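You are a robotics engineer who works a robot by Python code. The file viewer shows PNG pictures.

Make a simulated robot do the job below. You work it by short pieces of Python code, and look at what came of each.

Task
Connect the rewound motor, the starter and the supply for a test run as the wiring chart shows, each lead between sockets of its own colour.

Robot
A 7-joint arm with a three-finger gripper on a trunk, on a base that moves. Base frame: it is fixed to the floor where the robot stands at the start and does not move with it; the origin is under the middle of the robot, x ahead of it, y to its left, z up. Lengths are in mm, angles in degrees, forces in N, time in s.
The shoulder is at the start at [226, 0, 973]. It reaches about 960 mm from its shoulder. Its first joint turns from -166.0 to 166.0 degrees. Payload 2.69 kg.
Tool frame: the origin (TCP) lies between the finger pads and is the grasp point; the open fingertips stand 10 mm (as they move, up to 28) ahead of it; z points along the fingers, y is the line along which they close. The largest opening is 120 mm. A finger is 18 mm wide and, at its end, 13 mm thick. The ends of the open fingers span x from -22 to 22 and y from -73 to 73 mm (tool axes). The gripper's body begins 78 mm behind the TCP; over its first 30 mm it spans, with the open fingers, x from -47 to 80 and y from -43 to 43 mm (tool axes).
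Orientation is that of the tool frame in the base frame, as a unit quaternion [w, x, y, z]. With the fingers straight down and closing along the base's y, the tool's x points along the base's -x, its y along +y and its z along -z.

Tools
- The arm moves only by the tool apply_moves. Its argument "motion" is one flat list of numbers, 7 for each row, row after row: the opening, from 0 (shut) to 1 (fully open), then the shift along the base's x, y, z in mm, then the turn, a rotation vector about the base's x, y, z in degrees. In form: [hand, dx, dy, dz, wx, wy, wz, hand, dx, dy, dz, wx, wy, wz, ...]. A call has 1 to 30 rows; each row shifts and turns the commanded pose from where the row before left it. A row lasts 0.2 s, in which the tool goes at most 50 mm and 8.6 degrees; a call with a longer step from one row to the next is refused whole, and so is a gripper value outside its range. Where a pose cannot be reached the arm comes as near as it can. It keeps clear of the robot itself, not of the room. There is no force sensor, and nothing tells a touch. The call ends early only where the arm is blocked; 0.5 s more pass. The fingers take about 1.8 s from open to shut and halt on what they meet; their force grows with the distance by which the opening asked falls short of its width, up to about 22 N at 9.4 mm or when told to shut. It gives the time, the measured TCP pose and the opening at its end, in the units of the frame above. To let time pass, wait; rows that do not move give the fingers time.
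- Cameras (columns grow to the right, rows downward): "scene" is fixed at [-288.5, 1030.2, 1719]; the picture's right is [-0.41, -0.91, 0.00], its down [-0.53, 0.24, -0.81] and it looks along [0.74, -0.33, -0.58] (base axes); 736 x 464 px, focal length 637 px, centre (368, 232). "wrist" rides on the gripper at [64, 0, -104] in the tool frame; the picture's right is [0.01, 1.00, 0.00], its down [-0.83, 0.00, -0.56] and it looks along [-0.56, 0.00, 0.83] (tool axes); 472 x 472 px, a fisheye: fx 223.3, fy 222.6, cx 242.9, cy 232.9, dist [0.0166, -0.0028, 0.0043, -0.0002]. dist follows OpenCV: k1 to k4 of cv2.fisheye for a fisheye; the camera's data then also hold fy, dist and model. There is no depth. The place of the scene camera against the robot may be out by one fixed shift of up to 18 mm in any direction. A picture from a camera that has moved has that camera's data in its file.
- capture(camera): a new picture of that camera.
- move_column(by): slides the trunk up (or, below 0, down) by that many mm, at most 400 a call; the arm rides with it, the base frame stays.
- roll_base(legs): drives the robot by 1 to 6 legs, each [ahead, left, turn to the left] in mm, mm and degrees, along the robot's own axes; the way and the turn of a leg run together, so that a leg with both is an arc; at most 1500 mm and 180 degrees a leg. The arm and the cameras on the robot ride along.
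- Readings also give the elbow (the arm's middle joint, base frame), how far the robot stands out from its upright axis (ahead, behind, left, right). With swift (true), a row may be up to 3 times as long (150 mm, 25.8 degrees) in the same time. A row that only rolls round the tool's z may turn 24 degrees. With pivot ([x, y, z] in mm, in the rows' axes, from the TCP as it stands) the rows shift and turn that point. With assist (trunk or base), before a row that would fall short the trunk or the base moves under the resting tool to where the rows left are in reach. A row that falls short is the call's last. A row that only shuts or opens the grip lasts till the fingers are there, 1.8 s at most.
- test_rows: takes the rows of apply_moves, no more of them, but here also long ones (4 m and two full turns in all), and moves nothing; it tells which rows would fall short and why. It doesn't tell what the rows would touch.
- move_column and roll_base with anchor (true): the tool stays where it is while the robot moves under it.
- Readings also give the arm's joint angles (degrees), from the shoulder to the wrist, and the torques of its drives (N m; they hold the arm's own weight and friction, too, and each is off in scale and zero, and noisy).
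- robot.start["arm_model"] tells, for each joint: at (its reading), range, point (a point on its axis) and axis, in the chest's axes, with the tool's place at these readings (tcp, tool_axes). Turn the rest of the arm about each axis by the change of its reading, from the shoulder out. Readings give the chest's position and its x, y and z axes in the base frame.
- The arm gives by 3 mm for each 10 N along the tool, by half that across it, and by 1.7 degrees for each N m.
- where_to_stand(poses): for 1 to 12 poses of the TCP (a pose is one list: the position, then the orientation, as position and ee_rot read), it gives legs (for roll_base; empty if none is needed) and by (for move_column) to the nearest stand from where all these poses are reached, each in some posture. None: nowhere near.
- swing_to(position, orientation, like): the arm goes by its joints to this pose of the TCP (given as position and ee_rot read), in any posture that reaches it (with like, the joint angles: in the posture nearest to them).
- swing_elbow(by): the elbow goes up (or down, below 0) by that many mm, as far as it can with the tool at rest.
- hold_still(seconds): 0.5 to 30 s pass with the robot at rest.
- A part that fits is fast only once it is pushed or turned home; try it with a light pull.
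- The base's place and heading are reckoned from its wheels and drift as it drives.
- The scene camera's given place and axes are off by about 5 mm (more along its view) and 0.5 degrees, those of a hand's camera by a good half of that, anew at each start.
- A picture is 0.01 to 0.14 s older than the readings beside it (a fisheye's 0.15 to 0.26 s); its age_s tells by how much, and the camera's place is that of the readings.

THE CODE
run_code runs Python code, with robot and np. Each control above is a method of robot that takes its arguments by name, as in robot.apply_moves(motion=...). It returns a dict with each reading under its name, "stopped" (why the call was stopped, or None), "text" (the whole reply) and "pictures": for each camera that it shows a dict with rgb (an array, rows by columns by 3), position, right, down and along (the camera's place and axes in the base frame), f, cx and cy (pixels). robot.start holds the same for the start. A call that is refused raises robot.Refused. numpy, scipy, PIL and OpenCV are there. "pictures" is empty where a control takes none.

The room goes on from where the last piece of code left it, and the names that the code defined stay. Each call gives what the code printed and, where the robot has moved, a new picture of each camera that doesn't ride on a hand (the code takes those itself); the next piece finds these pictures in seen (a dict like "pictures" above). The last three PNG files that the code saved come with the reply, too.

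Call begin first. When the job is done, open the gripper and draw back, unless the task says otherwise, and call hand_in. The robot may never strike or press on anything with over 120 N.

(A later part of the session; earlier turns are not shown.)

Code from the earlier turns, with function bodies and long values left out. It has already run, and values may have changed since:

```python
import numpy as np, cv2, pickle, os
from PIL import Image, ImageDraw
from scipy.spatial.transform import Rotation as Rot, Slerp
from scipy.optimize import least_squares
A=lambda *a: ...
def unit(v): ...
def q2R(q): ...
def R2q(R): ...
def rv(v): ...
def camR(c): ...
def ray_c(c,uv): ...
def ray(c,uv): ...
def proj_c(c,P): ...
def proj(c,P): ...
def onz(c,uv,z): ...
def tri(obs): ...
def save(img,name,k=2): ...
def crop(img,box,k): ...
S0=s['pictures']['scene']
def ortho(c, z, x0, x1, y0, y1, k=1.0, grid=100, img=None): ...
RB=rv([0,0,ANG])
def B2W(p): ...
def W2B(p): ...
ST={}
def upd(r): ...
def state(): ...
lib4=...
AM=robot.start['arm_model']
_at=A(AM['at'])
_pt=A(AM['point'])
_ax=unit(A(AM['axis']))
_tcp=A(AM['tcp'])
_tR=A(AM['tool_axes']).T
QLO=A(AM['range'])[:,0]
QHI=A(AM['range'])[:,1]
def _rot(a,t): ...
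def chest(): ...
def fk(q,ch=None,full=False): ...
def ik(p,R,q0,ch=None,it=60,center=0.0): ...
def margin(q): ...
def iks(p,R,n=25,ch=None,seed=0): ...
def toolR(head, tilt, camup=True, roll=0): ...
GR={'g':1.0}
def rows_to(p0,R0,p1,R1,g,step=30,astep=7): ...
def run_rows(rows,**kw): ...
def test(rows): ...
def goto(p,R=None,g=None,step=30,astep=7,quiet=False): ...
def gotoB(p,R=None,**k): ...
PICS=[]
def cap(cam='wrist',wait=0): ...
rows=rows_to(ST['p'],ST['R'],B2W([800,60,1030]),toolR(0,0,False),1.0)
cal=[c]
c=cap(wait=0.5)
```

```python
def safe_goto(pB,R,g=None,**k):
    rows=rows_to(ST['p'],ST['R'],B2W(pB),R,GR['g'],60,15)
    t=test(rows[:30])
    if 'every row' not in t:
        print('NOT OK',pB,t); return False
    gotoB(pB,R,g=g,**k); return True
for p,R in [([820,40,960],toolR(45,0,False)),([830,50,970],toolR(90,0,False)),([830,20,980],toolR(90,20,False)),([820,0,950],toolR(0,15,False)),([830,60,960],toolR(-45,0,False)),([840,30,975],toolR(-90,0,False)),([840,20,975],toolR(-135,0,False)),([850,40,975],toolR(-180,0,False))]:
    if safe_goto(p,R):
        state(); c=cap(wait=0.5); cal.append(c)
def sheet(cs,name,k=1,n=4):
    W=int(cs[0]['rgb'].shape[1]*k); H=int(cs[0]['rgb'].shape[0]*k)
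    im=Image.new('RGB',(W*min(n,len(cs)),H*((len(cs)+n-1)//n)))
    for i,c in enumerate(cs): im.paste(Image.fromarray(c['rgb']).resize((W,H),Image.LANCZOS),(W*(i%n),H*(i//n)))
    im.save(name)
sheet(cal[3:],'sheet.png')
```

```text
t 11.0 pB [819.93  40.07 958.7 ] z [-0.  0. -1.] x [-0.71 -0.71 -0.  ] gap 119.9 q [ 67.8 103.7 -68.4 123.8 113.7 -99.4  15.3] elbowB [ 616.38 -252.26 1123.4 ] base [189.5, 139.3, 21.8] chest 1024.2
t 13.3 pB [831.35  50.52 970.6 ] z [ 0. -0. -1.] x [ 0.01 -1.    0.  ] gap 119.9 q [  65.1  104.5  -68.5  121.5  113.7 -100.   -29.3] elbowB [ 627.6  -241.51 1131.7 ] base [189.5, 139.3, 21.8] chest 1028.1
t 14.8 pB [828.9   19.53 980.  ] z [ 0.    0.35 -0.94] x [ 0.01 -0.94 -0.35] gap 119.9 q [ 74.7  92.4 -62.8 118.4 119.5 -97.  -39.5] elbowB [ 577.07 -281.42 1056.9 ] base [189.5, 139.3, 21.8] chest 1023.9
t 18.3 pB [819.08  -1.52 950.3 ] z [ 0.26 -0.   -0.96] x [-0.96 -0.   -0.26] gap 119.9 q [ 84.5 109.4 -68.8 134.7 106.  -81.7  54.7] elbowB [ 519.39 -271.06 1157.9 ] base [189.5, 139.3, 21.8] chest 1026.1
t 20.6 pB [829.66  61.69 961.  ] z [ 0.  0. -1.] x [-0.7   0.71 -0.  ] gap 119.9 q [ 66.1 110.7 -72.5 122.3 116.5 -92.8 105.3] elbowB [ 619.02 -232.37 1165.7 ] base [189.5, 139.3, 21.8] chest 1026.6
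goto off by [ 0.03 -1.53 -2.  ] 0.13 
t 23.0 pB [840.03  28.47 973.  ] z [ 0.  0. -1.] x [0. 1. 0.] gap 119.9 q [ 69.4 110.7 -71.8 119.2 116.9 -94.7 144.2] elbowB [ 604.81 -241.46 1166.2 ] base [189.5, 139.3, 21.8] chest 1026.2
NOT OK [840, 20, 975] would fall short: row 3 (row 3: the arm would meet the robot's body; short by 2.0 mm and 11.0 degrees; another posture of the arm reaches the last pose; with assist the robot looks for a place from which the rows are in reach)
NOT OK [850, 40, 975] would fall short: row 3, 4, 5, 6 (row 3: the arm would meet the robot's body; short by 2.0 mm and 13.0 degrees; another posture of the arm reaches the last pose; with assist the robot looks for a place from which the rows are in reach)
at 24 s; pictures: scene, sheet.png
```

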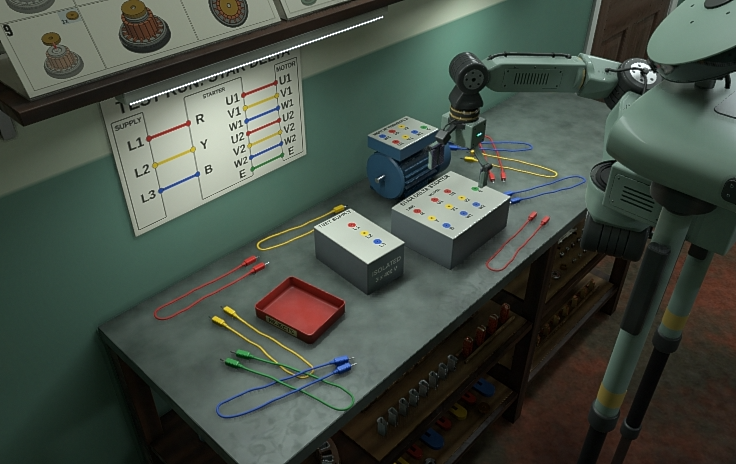

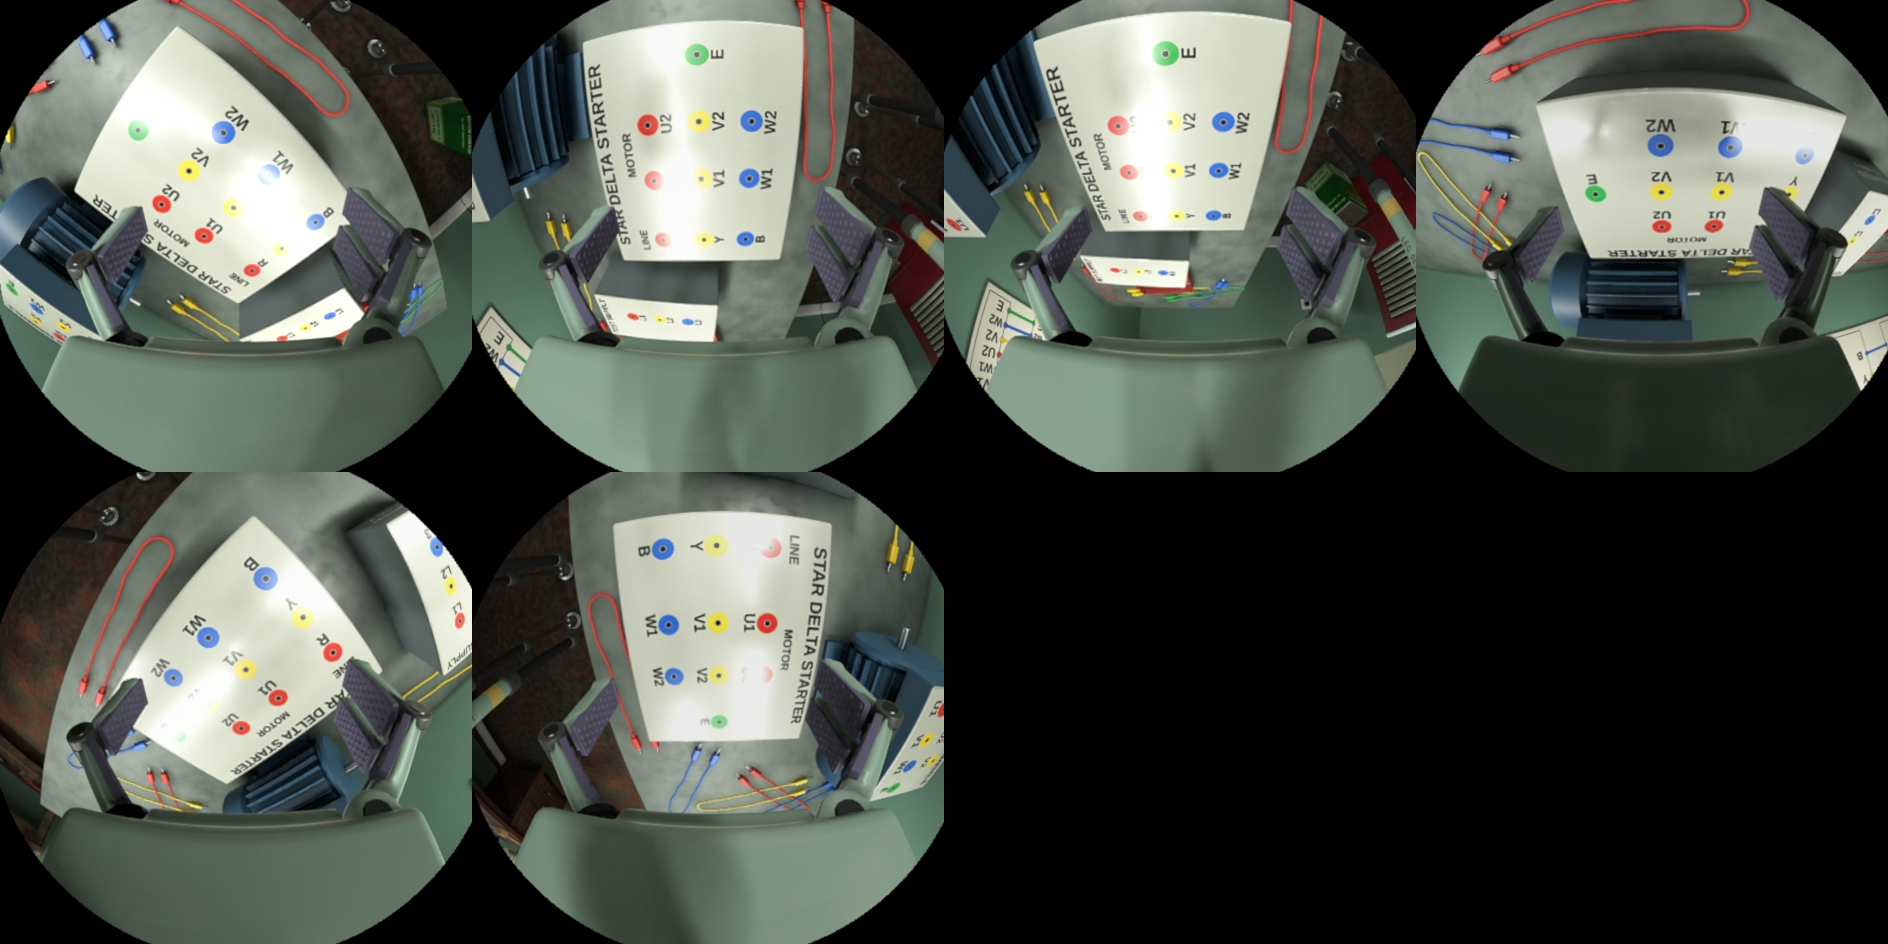

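```python
lib5=r'''
from scipy import ndimage as ndi
def patch(c,P,half=20,k=4,img=None):
    # bench-aligned view from above centred on world point P: up=+u, left=+v
    s=(np.arange(2*half*k+1)/k-half)
    V,U=np.meshgrid(-s,-s)
    Q=P+B2W(np.stack([U,V,0*U],-1))
    uv=proj(c,Q).astype(np.float32)
    return cv2.remap(c['rgb'] if img is None else img,uv[...,0],uv[...,1],cv2.INTER_CUBIC)
def chroma(im,col):
    im=im.astype(float); r,g,b=im[...,0],im[...,1],im[...,2]
    return {'r':r-(g+b)/2,'y':(r+g)/2-b,'b':b-(r+g)/2,'g':g-(r+b)/2}[col]
def find_socket(c,P,col,search=10,r0=9.0,minq=0.7):
    k=4; half=int(search+r0+5); im=patch(c,P,half,k); ch=chroma(im,col)
    n=int((r0+3)*k); yy,xx=np.mgrid[-n:n+1,-n:n+1]; rr=np.hypot(xx,yy)/k
    T=((rr<r0)&(rr>3)).astype(np.float32)
    m=cv2.matchTemplate(ch.astype(np.float32),T,cv2.TM_CCOEFF_NORMED)
    j,i=np.unravel_index(m.argmax(),m.shape); q=m.max()
    if q<minq: return None
    cx,cy=i+n,j+n
    lum=im.astype(float).mean(-1)
    sig=ch if col=='y' else -lum
    if col=='y': sig=-im[...,2].astype(float)
    for it in range(2):
        a=np.linspace(0,2*np.pi,48,endpoint=False); rs=np.arange(r0-2.5,r0+2.5,0.125)
        pr=ndi.map_coordinates(sig,[cy+np.outer(np.sin(a),rs)*k,cx+np.outer(np.cos(a),rs)*k],order=1,mode='nearest')
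        g=np.clip(-np.gradient(pr,axis=1),0,None); g=np.clip(g-0.4*g.max(1,keepdims=True),0,None)+1e-9
        re=(g*rs).sum(1)/g.sum(1); con=pr[:,:6].mean(1)-pr[:,-6:].mean(1)
        ok=con>25
        if ok.sum()<30: return None
        f=least_squares(lambda x:(x[0]*np.cos(a)+x[1]*np.sin(a)+x[2]-re)[ok],[0,0,r0],loss='soft_l1',f_scale=0.15)
        cx+=f.x[0]*k; cy+=f.x[1]*k
    Q=P+B2W([half-cy/k,half-cx/k,0])
    return dict(P=Q,uv=proj(c,Q),r=f.x[2],rms=np.sqrt(np.mean(f.fun**2)),q=q,con=np.median(con))
'''
open('lib.py','a').write(lib5); exec(lib5)
c=cal[1]
px={'sW2':(448,249),'sW1':(543,248),'sB':(660,254),'sV2':(452,325),'sV1':(542,323),'sU2':(455,392),'sU1':(540,391),'sR':(644,391)}
SK={k:onz(c,A(v)/2-.25,903) for k,v in px.items()}
SK['sY']=(SK['sB']+SK['sR'])/2; SK['sE']=SK['sV2']+B2W([0,-60,0])
COL={'U':'r','V':'y','W':'b','R':'r','Y':'y','B':'b','E':'g'}
def colof(n): return {'1':'r','2':'y','3':'b'}[n[2]] if n[1]=='L' else COL[n[1]]
obs=[]
for c in cal:
    o=[]
    for n,P in SK.items():
        f=find_socket(c,P,colof(n))
        if f and f['rms']<0.35: obs.append((c,n,f['uv'])); o.append((n,round(f['r'],1),round(f['rms'],2)))
    print(c['i'],o)
    print('   cam in tool',c['tR'].T@(c['position']-c['tp']), Rot.from_matrix(c['tR'].T@camR(c)).as_rotvec()*57.3)
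```

```text
0 [('sB', np.float64(8.1), np.float64(0.19)), ('sR', np.float64(8.1), np.float64(0.17)), ('sY', np.float64(8.5), np.float64(0.2))]
   cam in tool [  60.62   -1.45 -101.4 ] [-26.48 -26.49  86.95]
1 [('sW2', np.float64(8.4), np.float64(0.06)), ('sW1', np.float64(8.4), np.float64(0.08)), ('sB', np.float64(8.3), np.float64(0.13)), ('sV2', np.float64(8.4), np.float64(0.11)), ('sV1', np.float64(8.5), np.float64(0.13)), ('sU2', np.float64(8.3), np.float64(0.1)), ('sU1', np.float64(8.3), np.float64(0.14)), ('sR', np.float64(8.3), np.float64(0.16))]
   cam in tool [  62.86   -0.33 -102.2 ] [-26.56 -26.34  86.95]
2 [('sW2', np.float64(8.2), np.float64(0.05)), ('sW1', np.float64(8.3), np.float64(0.07)), ('sB', np.float64(8.2), np.float64(0.07)), ('sV2', np.float64(8.1), np.float64(0.07)), ('sU2', np.float64(8.2), np.float64(0.06)), ('sU1', np.float64(8.2), np.float64(0.1))]
   cam in tool [  63.75   -0.28 -102.58] [-26.51 -26.28  86.89]
3 [('sW2', np.float64(8.2), np.float64(0.09)), ('sB', np.float64(8.1), np.float64(0.08)), ('sV2', np.float64(8.2), np.float64(0.06)), ('sV1', np.float64(8.1), np.float64(0.21)), ('sU2', np.float64(8.1), np.float64(0.07)), ('sU1', np.float64(8.1), np.float64(0.09)), ('sR', np.float64(8.0), np.float64(0.26)), ('sE', np.float64(8.2), np.float64(0.08))]
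   cam in tool [  64.43   -0.09 -103.34] [-26.32 -26.43  86.96]
4 [('sW2', np.float64(8.3), np.float64(0.06)), ('sW1', np.float64(8.3), np.float64(0.09)), ('sB', np.float64(8.2), np.float64(0.11)), ('sV2', np.float64(8.3), np.float64(0.04)), ('sV1', np.float64(8.3), np.float64(0.24)), ('sU2', np.float64(8.3), np.float64(0.07)), ('sU1', np.float64(8.3), np.float64(0.11)), ('sR', np.float64(8.2), np.float64(0.11)), ('sY', np.float64(8.2), np.float64(0.08)), ('sE', np.float64(8.4), np.float64(0.05))]
   cam in tool [  64.41    0.14 -103.69] [-26.59 -26.36  86.77]
5 [('sW2', np.float64(8.1), np.float64(0.07)), ('sW1', np.float64(8.1), np.float64(0.07)), ('sB', np.float64(7.9), np.float64(0.12)), ('sV1', np.float64(8.2), np.float64(0.09)), ('sU2', np.float64(8.2), np.float64(0.07)), ('sU1', np.float64(8.0), np.float64(0.11)), ('sY', np.float64(8.1), np.float64(0.23))]
   cam in tool [  66.52   -0.97 -102.11] [-26.54 -26.38  86.95]
6 [('sW2', np.float64(8.0), np.float64(0.07)), ('sW1', np.float64(8.0), np.float64(0.08)), ('sV2', np.float64(8.0), np.float64(0.1)), ('sV1', np.float64(8.0), np.float64(0.1)), ('sU2', np.float64(7.9), np.float64(0.09)), ('sU1', np.float64(7.8), np.float64(0.16))]
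   cam in tool [  62.19   -0.99 -101.45] [-26.37 -26.41  86.98]
7 [('sW2', np.float64(8.2), np.float64(0.09)), ('sW1', np.float64(8.3), np.float64(0.07)), ('sB', np.float64(8.3), np.float64(0.06)), ('sV1', np.float64(8.3), np.float64(0.06)), ('sU2', np.float64(8.2), np.float64(0.13)), ('sU1', np.float64(8.2), np.float64(0.06)), ('sR', np.float64(8.1), np.float64(0.06)), ('sY', np.float64(8.2), np.float64(0.27))]
   cam in tool [  62.75   -1.32 -102.82] [-26.4  -26.46  86.91]
8 [('sW2', np.float64(8.2), np.float64(0.07)), ('sW1', np.float64(8.2), np.float64(0.07)), ('sB', np.float64(8.2), np.float64(0.05)), ('sV2', np.float64(8.3), np.float64(0.07)), ('sV1', np.float64(8.2), np.float64(0.08)), ('sU1', np.float64(8.2), np.float64(0.07)), ('sY', np.float64(8.3), np.float64(0.1))]
   cam in tool [  64.69    1.42 -102.8 ] [-26.51 -26.23  86.91]
at 24 s; pictures: none, as the robot has not moved
```

```python
names=list(SK)
def ba(mode,obs,world=False):
    def campose(c,x):
        if mode=='cam':
            R=camR(c); return c['position']+R@x[:3],R@rv(x[3:6])
        if mode=='tcp':
            R0=rv([-26.47,-26.38,86.92]); return c['tp']+c['tR']@(A(64,0,-104)+x[:3]),c['tR']@R0@rv(x[3:6])
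    def res(x):
        out=[]
        for c,n,uv in obs:
            t,R=campose(c,x); i=names.index(n)
            out.append(proj_c(c,(x[6+3*i:9+3*i]-t)@R)-uv)
        return np.r_[np.concatenate(out),x[:3]*0.02]
    x0=np.r_[np.zeros(6),np.concatenate([SK[n] for n in names])]
    f=least_squares(res,x0); return f
for mode in ['cam','tcp']:
    f=ba(mode,obs); print(mode,'rms',np.sqrt(np.mean(f.fun[:-3]**2)),f.x[:6])
    for i,n in enumerate(names): print('  ',n,W2B(f.x[6+3*i:9+3*i]))
    rr=f.fun[:-3].reshape(-1,2)
    for c in cal: print('   view',c['i'],rr[[o[0] is c for o in obs]].mean(0))
for c in cal:
    d=c['position']-(c['tp']+c['tR']@A(64,0,-104)); print(c['i'],W2B(d))
```

```text
cam rms 0.7328689058438228 [ 0.97 -0.96  3.18  0.35 -0.05 -0.68]
   sW2 [802.68   0.06 886.87]
   sW1 [801.3   49.48 886.48]
   sB [798.98 114.58 885.09]
   sV2 [844.76   1.65 885.47]
   sV1 [842.95  51.02 885.93]
   sU2 [885.81   2.64 886.34]
   sU1 [884.89  52.54 885.15]
   sR [882.03 116.72 886.54]
   sY [841.12 115.9  885.71]
   sE [846.32 -53.13 885.56]
   view 0 [-0.04 -0.91]
   view 1 [0.04 0.05]
   view 2 [0.13 0.72]
   view 3 [-0.39  0.31]
   view 4 [-0.   -0.99]
   view 5 [-0.42  0.81]
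   view 6 [ 0.69 -0.9 ]
   view 7 [ 1.01 -0.37]
   view 8 [-1.06  1.17]
tcp rms 0.41372129338639463 [ 1.89 -0.53  1.32 -0.35  0.19  0.08]
   sW2 [801.46   0.72 888.57]
   sW1 [800.32  50.85 888.48]
   sB [798.86 116.   888.38]
   sV2 [843.82   1.65 888.05]
   sV1 [842.41  51.8  888.68]
   sU2 [885.64   2.66 888.56]
   sU1 [884.6   52.73 888.52]
   sR [883.98 118.38 887.57]
   sY [840.93 116.85 888.95]
   sE [845.71 -53.69 886.11]
   view 0 [0.35 0.34]
   view 1 [-0.06 -0.03]
   view 2 [0.41 0.1 ]
   view 3 [0.03 0.12]
   view 4 [0.8  0.03]
   view 5 [-0.9  -0.17]
   view 6 [-0.56  0.17]
   view 7 [-0.28  0.01]
   view 8 [ 0.11 -0.36]
0 [ 3.38 -1.46 -2.6 ]
1 [ 1.14 -0.33 -1.8 ]
2 [ 0.24 -0.28 -1.43]
3 [-0.24 -0.37 -0.66]
4 [-0.14 -0.41 -0.31]
5 [ 0.99 -1.72 -2.64]
6 [ 2.42 -0.99 -1.99]
7 [-0.06 -1.82 -1.17]
8 [ 1.42  0.69 -1.2 ]
at 24 s; pictures: none, as the robot has not moved
```

```python
LOC={'sW2':(0,0),'sW1':(0,50),'sB':(0,115),'sV2':(42,0),'sV1':(42,50),'sY':(42,115),'sU2':(84,0),'sU1':(84,50),'sR':(84,115),'sE':(42,-55)}
for i,n in enumerate(names): SK[n]=f.x[6+3*i:9+3*i]
HE={'t':A(64,0,-104)+f.x[:3],'R':rv([-26.47,-26.38,86.92])@rv(f.x[3:6])}
def fixcam(c):
    if 'position0' not in c: c['position0']=c['position'].copy(); c['R0']=camR(c)
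    R=c['tR']@HE['R']; c['position']=c['tp']+c['tR']@HE['t']; c['right'],c['down'],c['along']=R.T.copy(); return c
for c in PICS: fixcam(c)
obs=[]
for c in cal:
    for n,P in SK.items():
        g=find_socket(c,P,colof(n),search=4,r0=8.2)
        if g and g['rms']<0.2: obs.append((c,n,g['uv']))
print(len(obs))
def boxpt(x,n): return B2W(x[:3]+rv([0,0,x[3]])@A(*LOC[n],0))
def res(x):
    out=[]
    for c,n,uv in obs:
        j=10+6*c['i']; tp=c['tp']+x[j:j+3]; tR=rv(x[j+3:j+6])@c['tR']
        t=tp+tR@(HE['t']+x[:3]); R=tR@HE['R']@rv(x[3:6])
        out.append((proj_c(c,(boxpt(x[6:10],n)-t)@R)-uv)/0.1)
    pv=x[10:].reshape(-1,6)
    return np.r_[np.concatenate(out),(pv[:,:3]/0.4).ravel(),(pv[:,3:]/0.08).ravel()]
g=least_squares(res,np.r_[np.zeros(6),801.5,0.7,888.4,1.3,np.zeros(6*len(cal))])
print('rms px',np.sqrt(np.mean(g.fun[:2*len(obs)]**2))*0.1,g.x[:10]); print(g.x[10:].reshape(-1,6))
print('sd',np.sqrt(np.diag(np.linalg.inv(g.jac.T@g.jac)))[:10])
print(HE['t']+g.x[:3])
```

```text
57
rms px 0.06019871794424924 [ -0.18   0.25   0.67   0.02  -0.05  -0.04 801.47   0.8  888.36   1.29]
[[ 0.14  0.15  0.1   0.02 -0.04  0.03]
 [-0.03  0.11 -0.72  0.    0.01 -0.04]
 [-0.24  0.31  0.31  0.02 -0.01  0.03]
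 [-0.18 -0.12  0.68 -0.   -0.05  0.04]
 [-0.85 -0.26  0.13 -0.08  0.03  0.12]
 [ 0.85  0.2  -0.2  -0.02  0.06  0.01]
 [ 0.34 -0.14 -0.24 -0.05 -0.06 -0.1 ]
 [ 0.13 -0.48 -0.53 -0.01  0.01 -0.07]
 [-0.16  0.24  0.47  0.03  0.   -0.02]]
sd [0.25 0.29 1.16 0.05 0.09 0.1  0.2  0.19 1.15 0.13]
[  65.71   -0.28 -102.01]
at 24 s; pictures: none, as the robot has not moved
```

```python
HE['t']=HE['t']+g.x[:3]; HE['R']=HE['R']@rv(g.x[3:6])
for n in LOC: SK[n]=boxpt(g.x[6:10],n)
for c in PICS: fixcam(c)
lib6=r'''
_cap0=cap
def cap(cam='wrist',wait=0.5):
    c=_cap0(cam,wait)
    return fixcam(c) if cam=='wrist' else c
def orthoB(c,z,u0,u1,v0,v1,k=2.0,grid=50):
    us=np.arange(u1,u0,-1/k); vs=np.arange(v1,v0,-1/k)
    V,U=np.meshgrid(vs,us)
    uv=proj(c,B2W(np.stack([U,V,np.full_like(U,z)],-1))).astype(np.float32)
    im=Image.fromarray(cv2.remap(c['rgb'],uv[...,0],uv[...,1],cv2.INTER_CUBIC)); d=ImageDraw.Draw(im,'RGBA')
    if grid:
        for x in np.arange(np.ceil(u0/grid)*grid,u1,grid):
            d.line([(0,(u1-x)*k),(im.width,(u1-x)*k)],fill=(255,255,255,50)); d.text((2,(u1-x)*k),str(int(x)),fill=(255,0,255,255))
        for y in np.arange(np.ceil(v0/grid)*grid,v1,grid):
            d.line([((v1-y)*k,0),((v1-y)*k,im.height)],fill=(255,255,255,50)); d.text(((v1-y)*k+2,2),str(int(y)),fill=(255,0,255,255))
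    return im
'''
open('lib.py','a').write(lib6); exec(lib6)
safe_goto([860,-100,1030],toolR(-30,0,False))
safe_goto([900,-230,1000],toolR(0,0,False)); state(); cR1=cap(); save(cR1['rgb'],'w1.png')
safe_goto([880,-200,890],toolR(0,0,False)); state(); cR2=cap(); save(cR2['rgb'],'w2.png')
```

```text
t 27.5 pB [ 899.59 -229.52  999.3 ] z [-0.    0.01 -1.  ] x [-1.   -0.01  0.  ] gap 119.9 q [  78.8  105.6  -74.8   87.2  105.9 -105.3   12.2] elbowB [ 555.85 -272.29 1130.4 ] base [189.5, 139.3, 21.8] chest 1023.2
goto off by [-1.42 -0.37  2.5 ] 0.3 
t 29.4 pB [ 878.58 -200.37  892.5 ] z [ 0. -0. -1.] x [-1.  0. -0.] gap 119.9 q [ 83.2  97.  -80.7 102.7  98.8 -97.3  20.6] elbowB [ 531.32 -291.52 1075.1 ] base [189.5, 139.3, 21.8] chest 1025.6
at 30 s; pictures: scene, w1.png, w2.png
```

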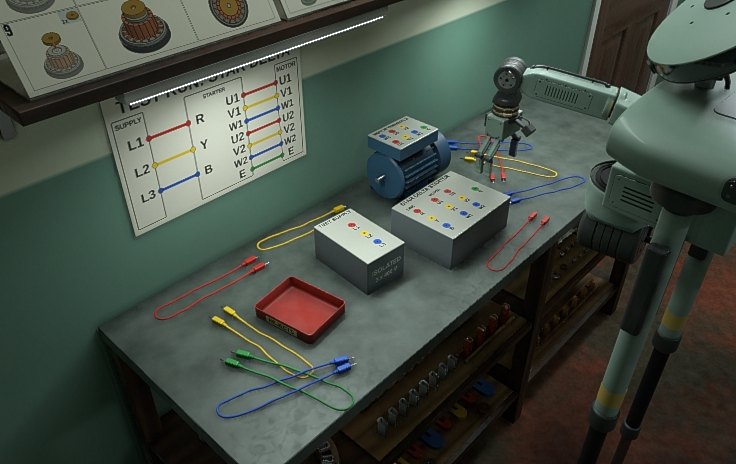

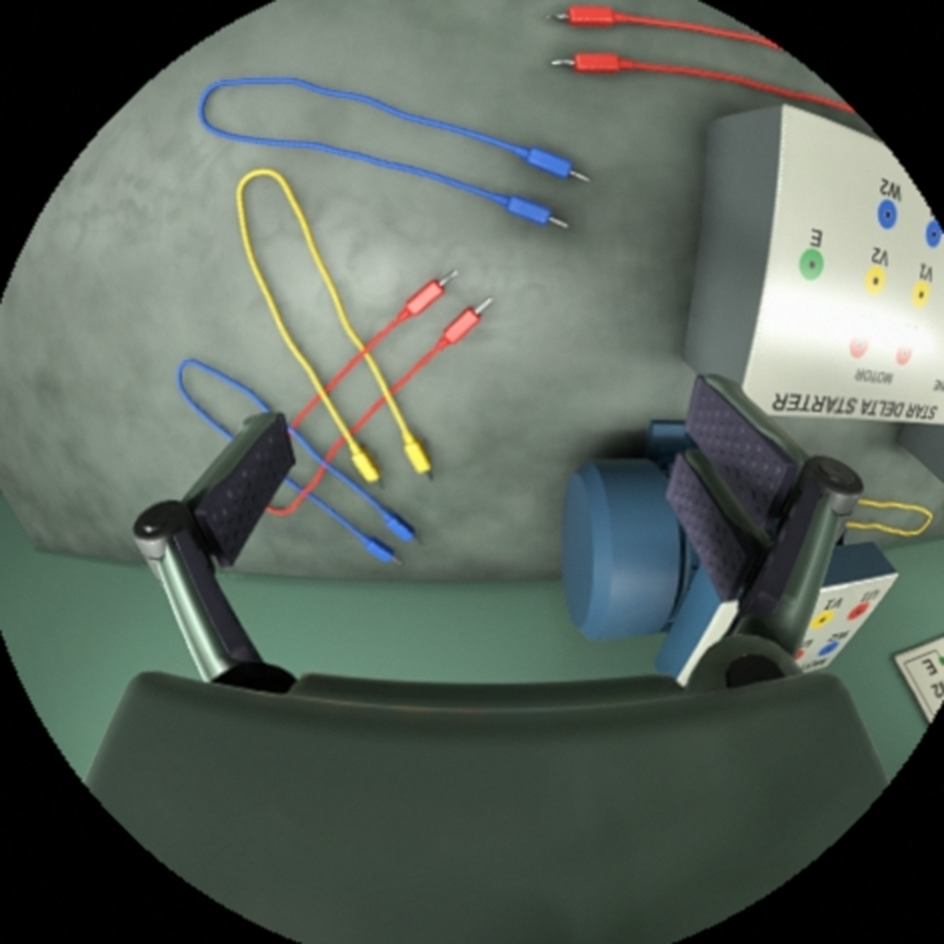

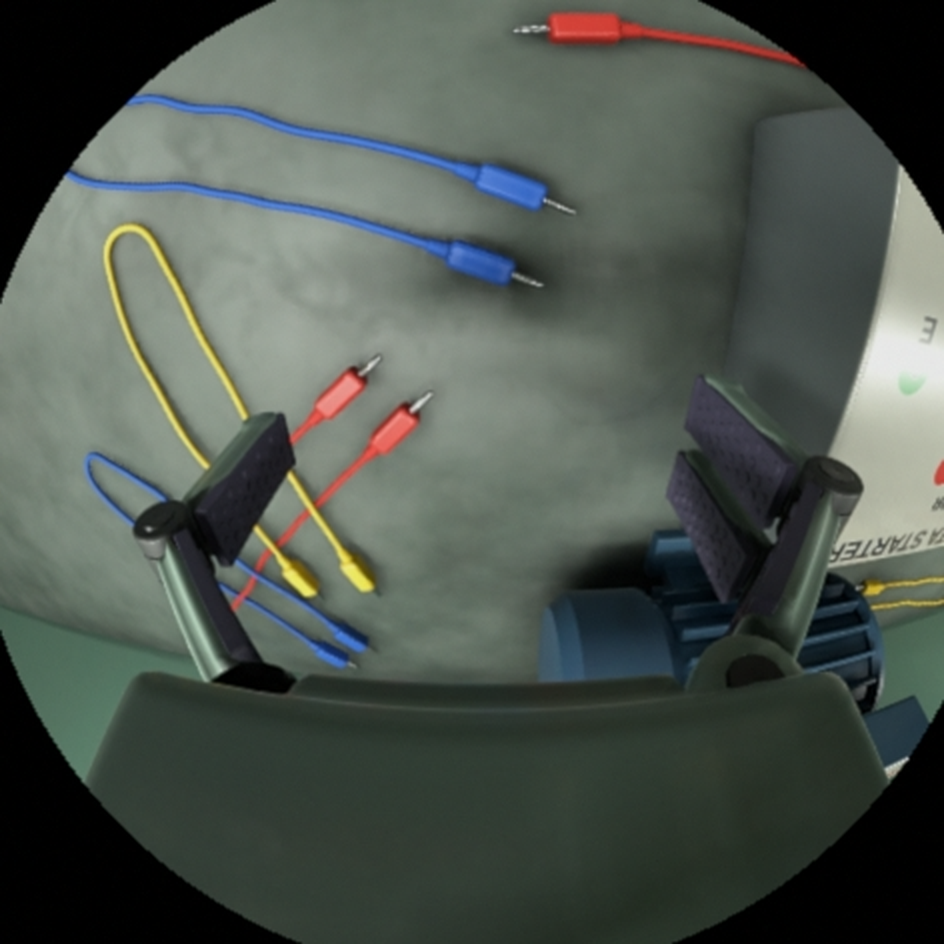

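```python
h=lambda *a: A(a)/2-.25
for n,o in [('b1tip',[(cR1,h(588,180)),(cR2,h(577,213)),(cal[2],h(223,262))]),('b2tip',[(cR1,h(567,226)),(cR2,h(542,286)),(cal[2],h(216,312))]),('r1tip',[(cR1,h(457,271)),(cR2,h(380,356)),(cal[2],h(150,365))]),('r2tip',[(cR1,h(491,299)),(cR2,h(432,393)),(cal[2],h(178,383))])]:
    P,e=tri(o); print(n,W2B(P),A(e))
safe_goto([860,-215,850],toolR(0,0,False)); state(); cR3=cap(); save(cR3['rgb'],'w1.png')
orthoB(cR3,811,770,870,-260,-140,10,10).save('o1.png')
orthoB(cR1,811,650,1200,-500,-50,2,50).save('o2.png')
```

```text
b1tip [ 817.79 -164.32  805.95] [0.54 0.93 0.42]
b2tip [ 849.76 -176.73  805.66] [0.43 0.41 0.67]
r1tip [ 881.15 -247.21  806.99] [0.41 1.02 0.69]
r2tip [ 899.55 -224.91  806.47] [0.4  0.27 0.34]
goto off by [-0.04 -1.51 -2.4 ] 0.38 
t 30.7 pB [ 859.96 -216.51  847.6 ] z [-0.   -0.01 -1.  ] x [-1.  0.  0.] gap 119.9 q [ 86.9  94.  -84.6 105.8  95.  -94.3  19.2] elbowB [ 508.12 -300.91 1054.5 ] base [189.5, 139.3, 21.8] chest 1025.9
at 31 s; pictures: scene, w1.png, o1.png, o2.png
```

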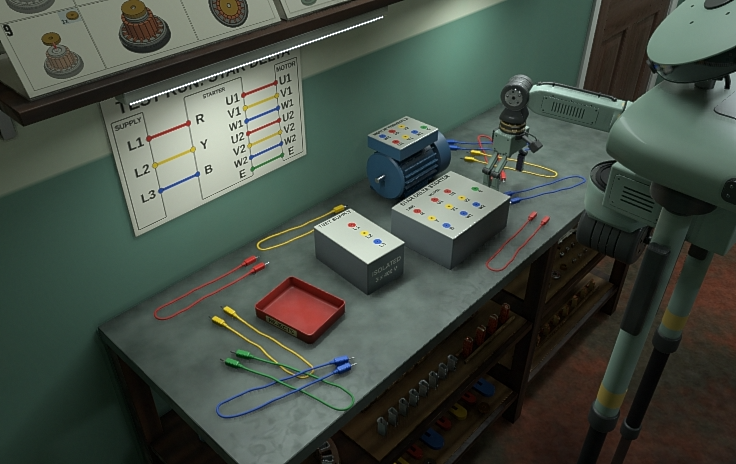

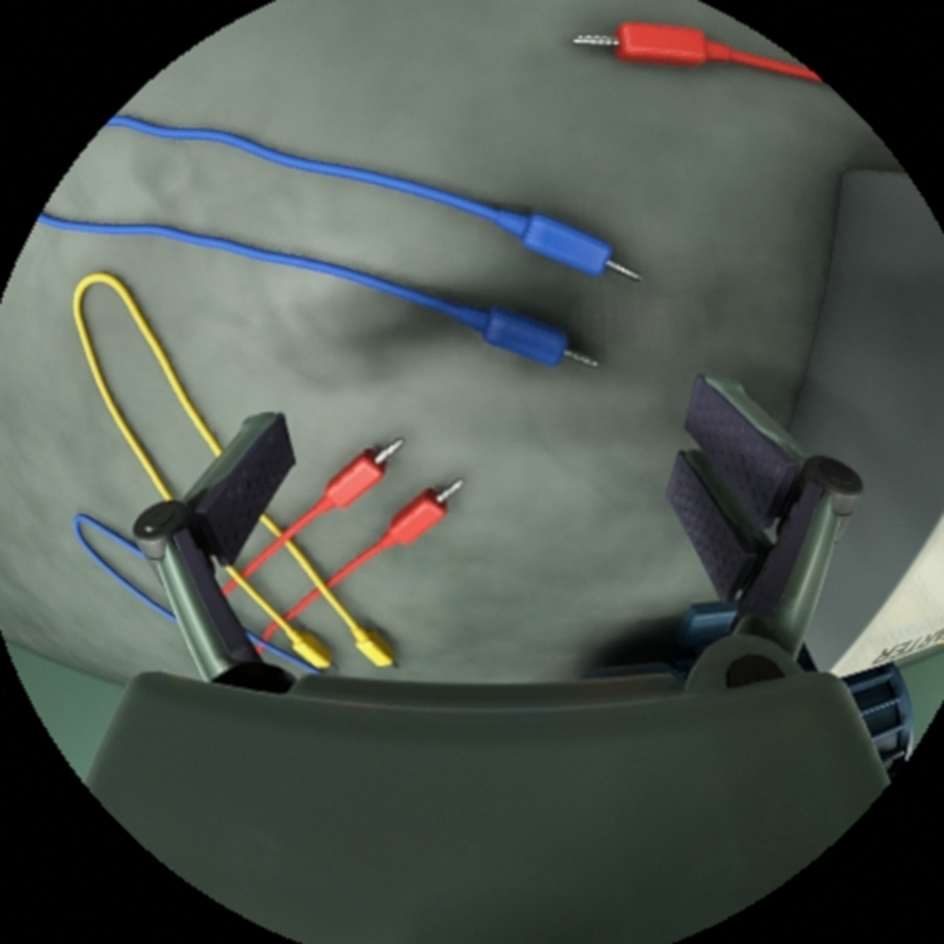

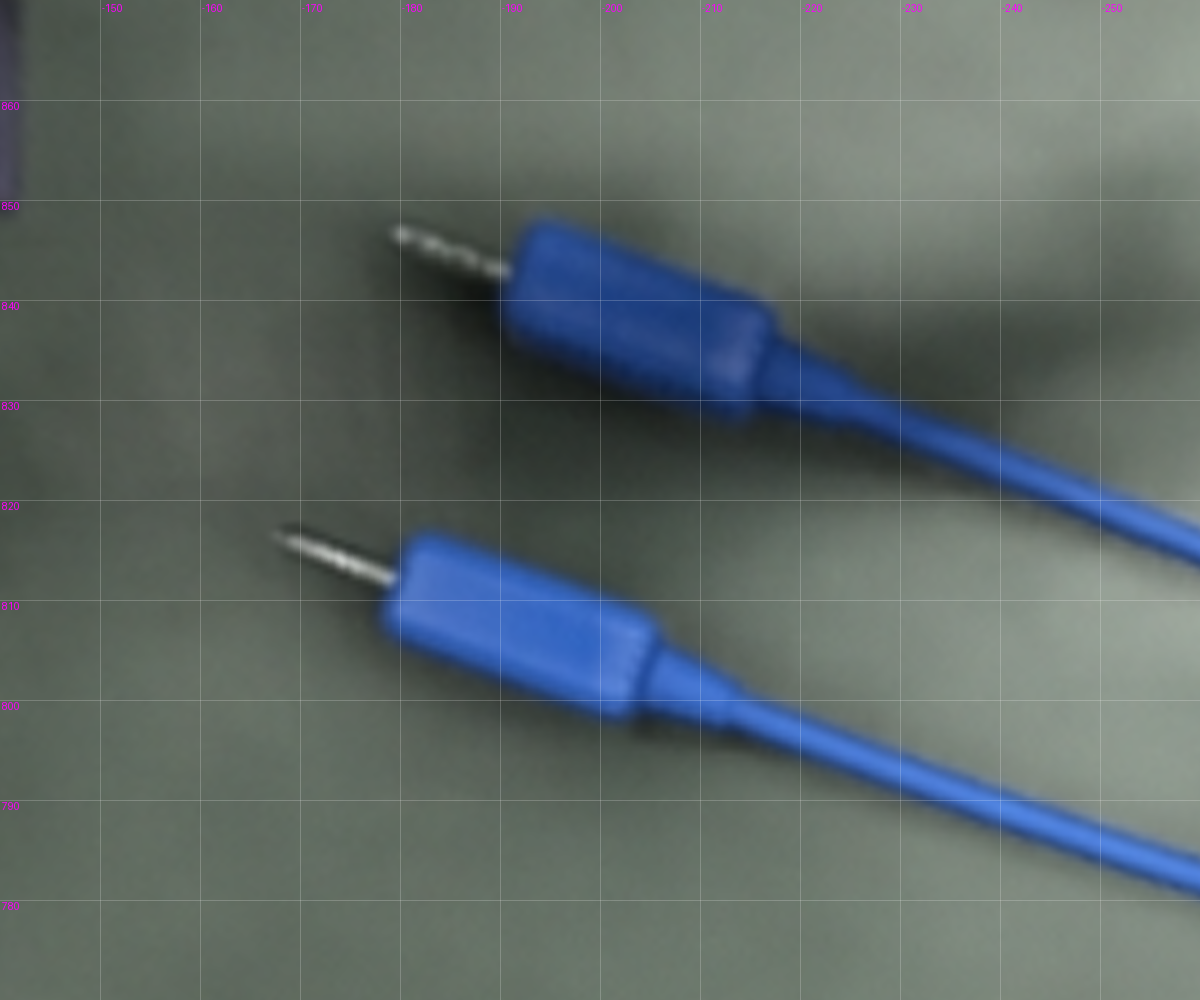

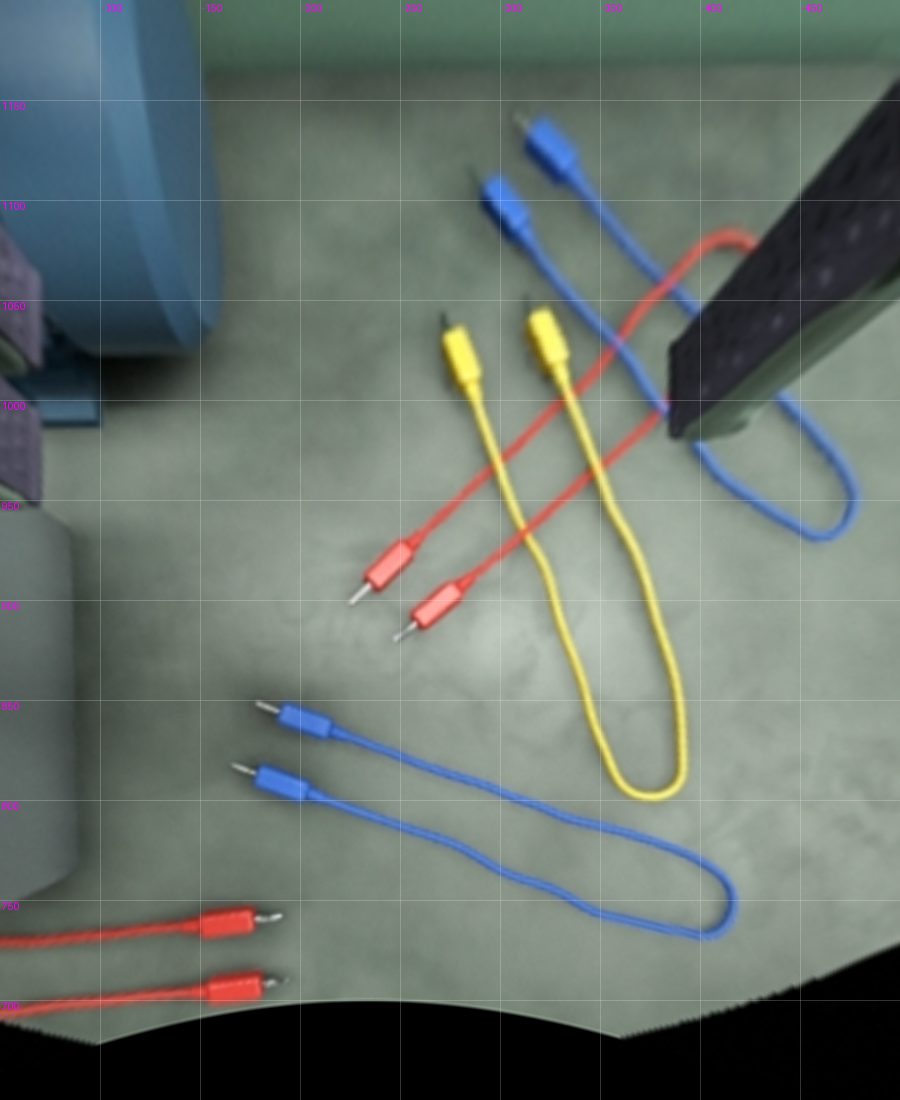

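```python
safe_goto([860,-215,1040],toolR(0,0,False))
if safe_goto([930,50,1130],toolR(0,40,False)):
    state(); cM0=cap(); save(cM0['rgb'][::-1,::-1].copy(),'w1.png')
if safe_goto([980,300,1130],toolR(10,80,False)):
    state(); cW=cap(); save(cW['rgb'][::-1,::-1].copy(),'w2.png')
```

```text
goto off by [ 0.03  2.35 -0.2 ] 0.39 
goto off by [ 1.3  -0.59  4.6 ] 0.27 
t 35.8 pB [ 931.3    49.41 1134.6 ] z [ 0.64 -0.   -0.77] x [-0.77  0.   -0.64] gap 119.9 q [ 66.5 109.9 -52.5 117.5  91.9 -90.8  57.9] elbowB [ 614.44 -232.22 1168.7 ] base [190.9, 140.5, 22.3] chest 1026.5
goto off by [-2.75  0.34 -1.  ] 0.14 
t 38.6 pB [ 977.25  300.34 1129.  ] z [ 0.97  0.17 -0.17] x [-0.17 -0.03 -0.98] gap 119.9 q [ 32.9 106.8 -73.2 127.2  33.7 -87.6  86.8] elbowB [ 760.81  -98.02 1138.  ] base [190.9, 140.5, 22.3] chest 1026.1
at 39 s; pictures: scene, w1.png, w2.png
```

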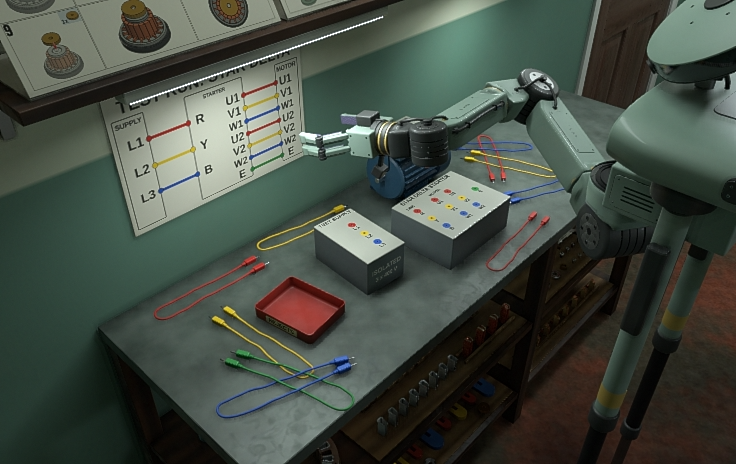

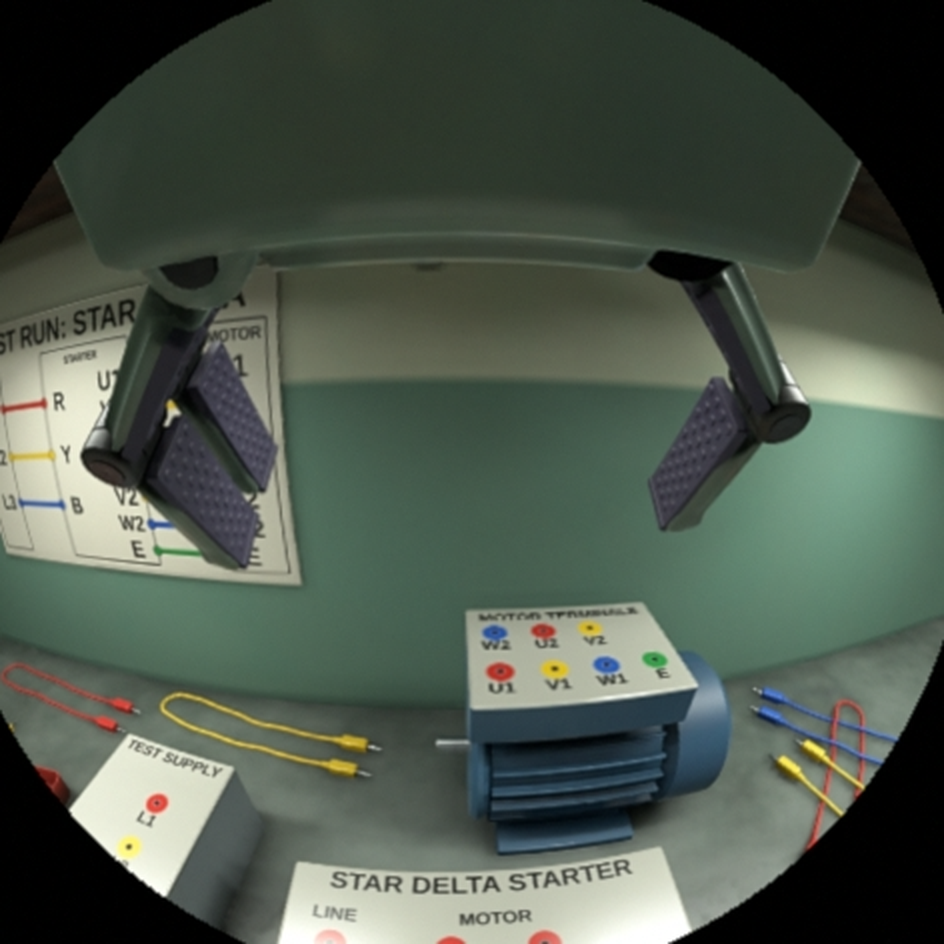

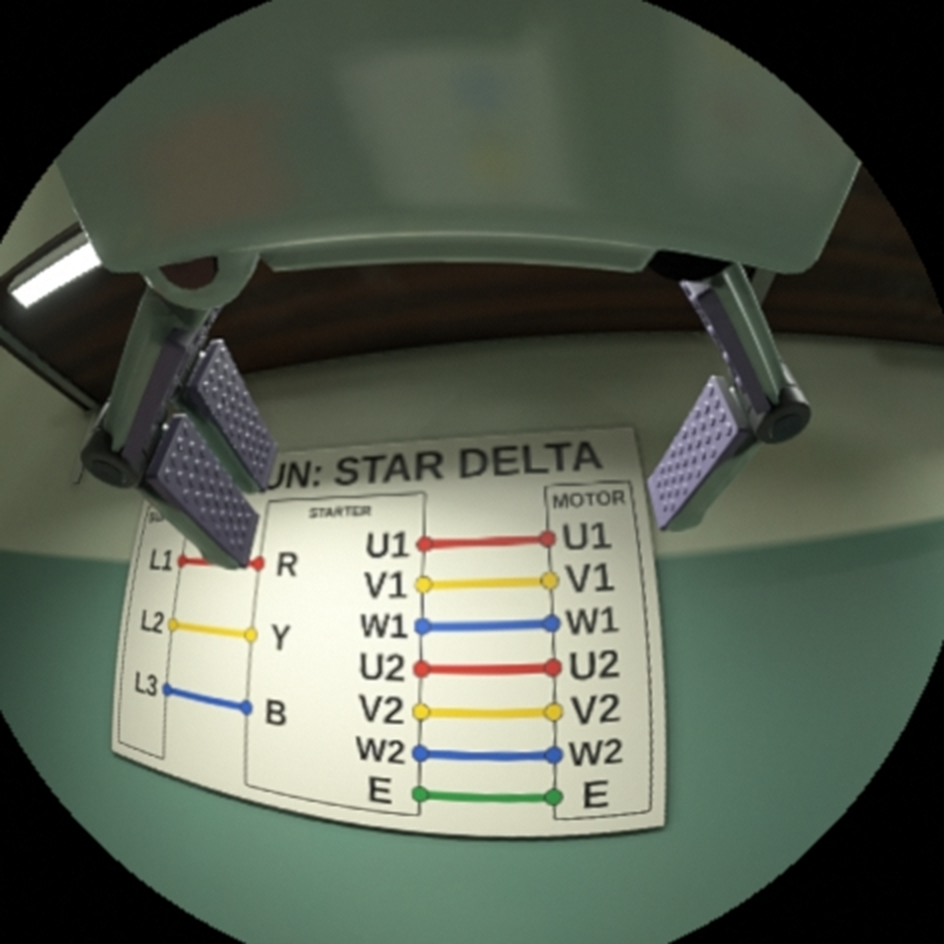

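```python
hf=lambda a,b: A(943-a,943-b)/2-.25
print('lamp',[W2B(x) if i==0 else x for i,x in enumerate(tri([(S0,A(130,104)),(cW,hf(20,298))]))])
print('chart BR',[W2B(x) if i==0 else x for i,x in enumerate(tri([(S0,h(612,309)),(cW,hf(665,826)),(cM0,hf(300,585))]))])
for uv in [(500,337),(300,370),(850,337)]:
    d=W2B(ray(cW,hf(*uv))); o=W2B(cW['position']); print('shelf/wall',o+d*(1180-o[0])/d[0])
mv=[cM0]
safe_goto([950,200,1100],toolR(0,40,False))
if safe_goto([1060,30,1060],toolR(0,15,False)):
    state(); c=cap(); mv.append(c); save(c['rgb'][::-1,::-1].copy(),'w1.png')
if safe_goto([1060,-20,1050],toolR(50,10,False)):
    state(); c=cap(); mv.append(c); save(c['rgb'][::-1,::-1].copy(),'w2.png')
```

```text
lamp [array([ 955.69,  684.81, 1328.53]), [4.3859213963331545, 3.4710230207125177]]
chart BR [array([1157.42,  194.75,  971.08]), [4.270346945192832, 7.534067858213458, 1.8844039441208504]]
shelf/wall [1180.    299.27 1361.27]
shelf/wall [1180.    502.33 1354.76]
shelf/wall [1180.    -76.25 1351.08]
goto off by [ 0.41 -1.49 -2.7 ] 0.38 
t 42.5 pB [1058.66   30.79 1059.  ] z [ 0.26 -0.   -0.97] x [-0.97 -0.01 -0.26] gap 119.9 q [  43.   104.4  -66.8   78.7   90.7 -103.3   37.1] elbowB [ 729.13 -153.12 1128.6 ] base [190.9, 140.5, 22.3] chest 1025.9
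goto off by [1.38 2.33 2.7 ] 0.39 
t 45.0 pB [1061.38  -17.67 1052.7 ] z [ 0.11  0.13 -0.99] x [-0.64 -0.75 -0.17] gap 119.9 q [  43.5  104.4  -68.    65.4   99.1 -106.7  -22.6] elbowB [ 726.42 -158.93 1125.5 ] base [190.9, 140.5, 22.3] chest 1022.9
at 45 s; pictures: scene, w1.png, w2.png
```

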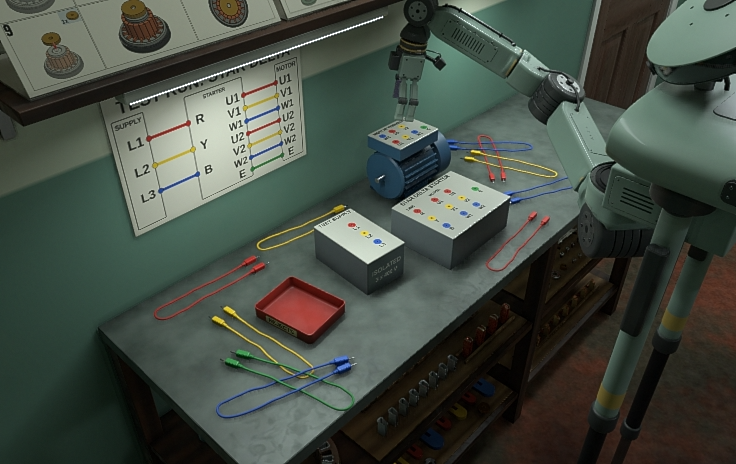

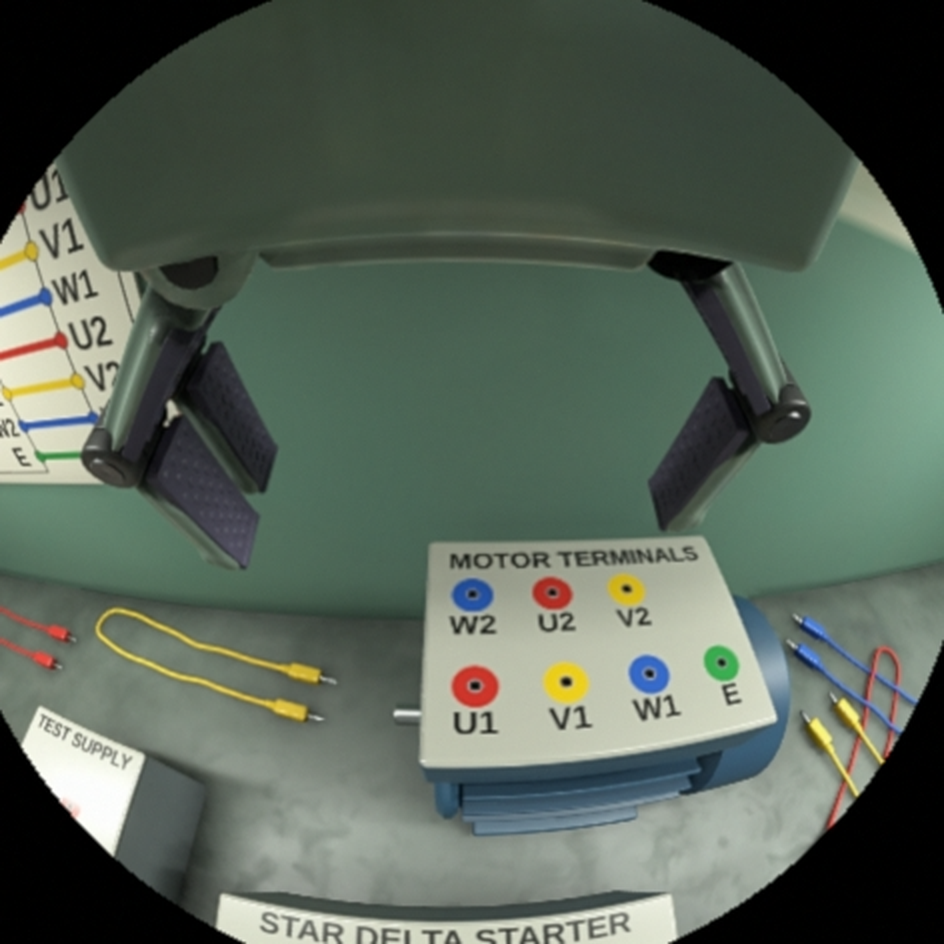

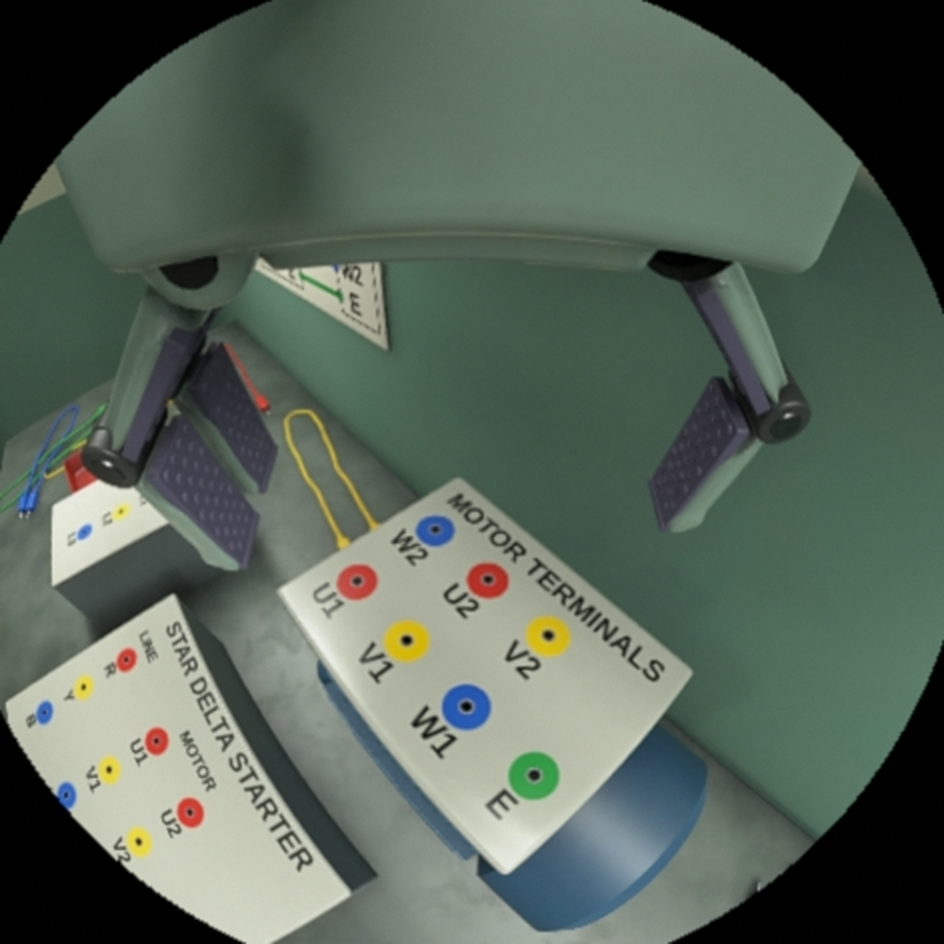

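```python
gotoB([1050,-18,1025],toolR(50,15,False),quiet=True); c=cap(); mv.append(c)
safe_goto([930,0,1025],toolR(20,20,False)); c=cap(); mv.append(c)
sv=[]
if safe_goto([900,280,990],toolR(0,10,False)):
    state(); c=cap(); sv.append(c); save(c['rgb'][::-1,::-1].copy(),'w1.png')
if safe_goto([870,290,980],toolR(60,0,False)):
    state(); c=cap(); sv.append(c); save(c['rgb'][::-1,::-1].copy(),'w2.png')
for n,a,b in [('mW2',(473,595),(435,530)),('mU2',(552,592),(487,580)),('mV2',(627,588),(548,636)),('mU1',(475,686),(357,581)),('mV1',(566,682),(407,640)),('mW1',(649,674),(466,706)),('mE',(721,663),(534,775))]:
    P,e=tri([(mv[1],hf(*a)),(mv[2],hf(*b))]); SK[n]=P
    o=[]
    for c in mv:
        f=find_socket(c,P,colof(n),search=5,r0=8.2)
        if f and f['rms']<0.25: o.append((c,f['uv']))
    P,e=tri(o); SK[n]=P; print(n,W2B(P),A(e))
```

```text
goto off by [ 0.84 -0.99  2.1 ] 0.49 
goto off by [-2.13 -0.61 -0.9 ] 0.22 
t 51.0 pB [897.87 279.39 989.1 ] z [ 0.17 -0.   -0.99] x [-0.99  0.   -0.17] gap 119.9 q [ 27.4 111.4 -76.8 104.  104.3 -95.1  79.5] elbowB [ 767.39  -64.84 1162.6 ] base [190.9, 140.5, 22.3] chest 1025.7
goto off by [2.22 1.97 0.6 ] 0.38 
t 53.6 pB [872.22 291.97 980.6 ] z [ 0.01  0.   -1.  ] x [-0.5  -0.87 -0.  ] gap 119.9 q [  23.1  103.8  -72.7  101.   107.1 -103.6   21.7] elbowB [ 790.16  -49.1  1120.4 ] base [190.9, 140.5, 22.3] chest 1025.6
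mW2 [1081.58   22.69  974.07] [0.99 0.98 0.32]
mU2 [1081.98  -13.26  974.08] [0.93 1.04 0.3 ]
mV2 [1082.47  -49.21  973.95] [0.86 1.16 0.33]
mU1 [1037.37   22.06  975.15] [1.01 1.39 0.66 1.   0.78]
mV1 [1037.95  -13.57  974.23] [1.15 0.93 0.81 0.54]
mW1 [1038.46  -49.52  974.07] [1.02 0.97 0.8  0.47]
mE [1038.95  -85.73  973.77] [0.78 1.05 0.36]
at 54 s; pictures: scene, w1.png, w2.png
```

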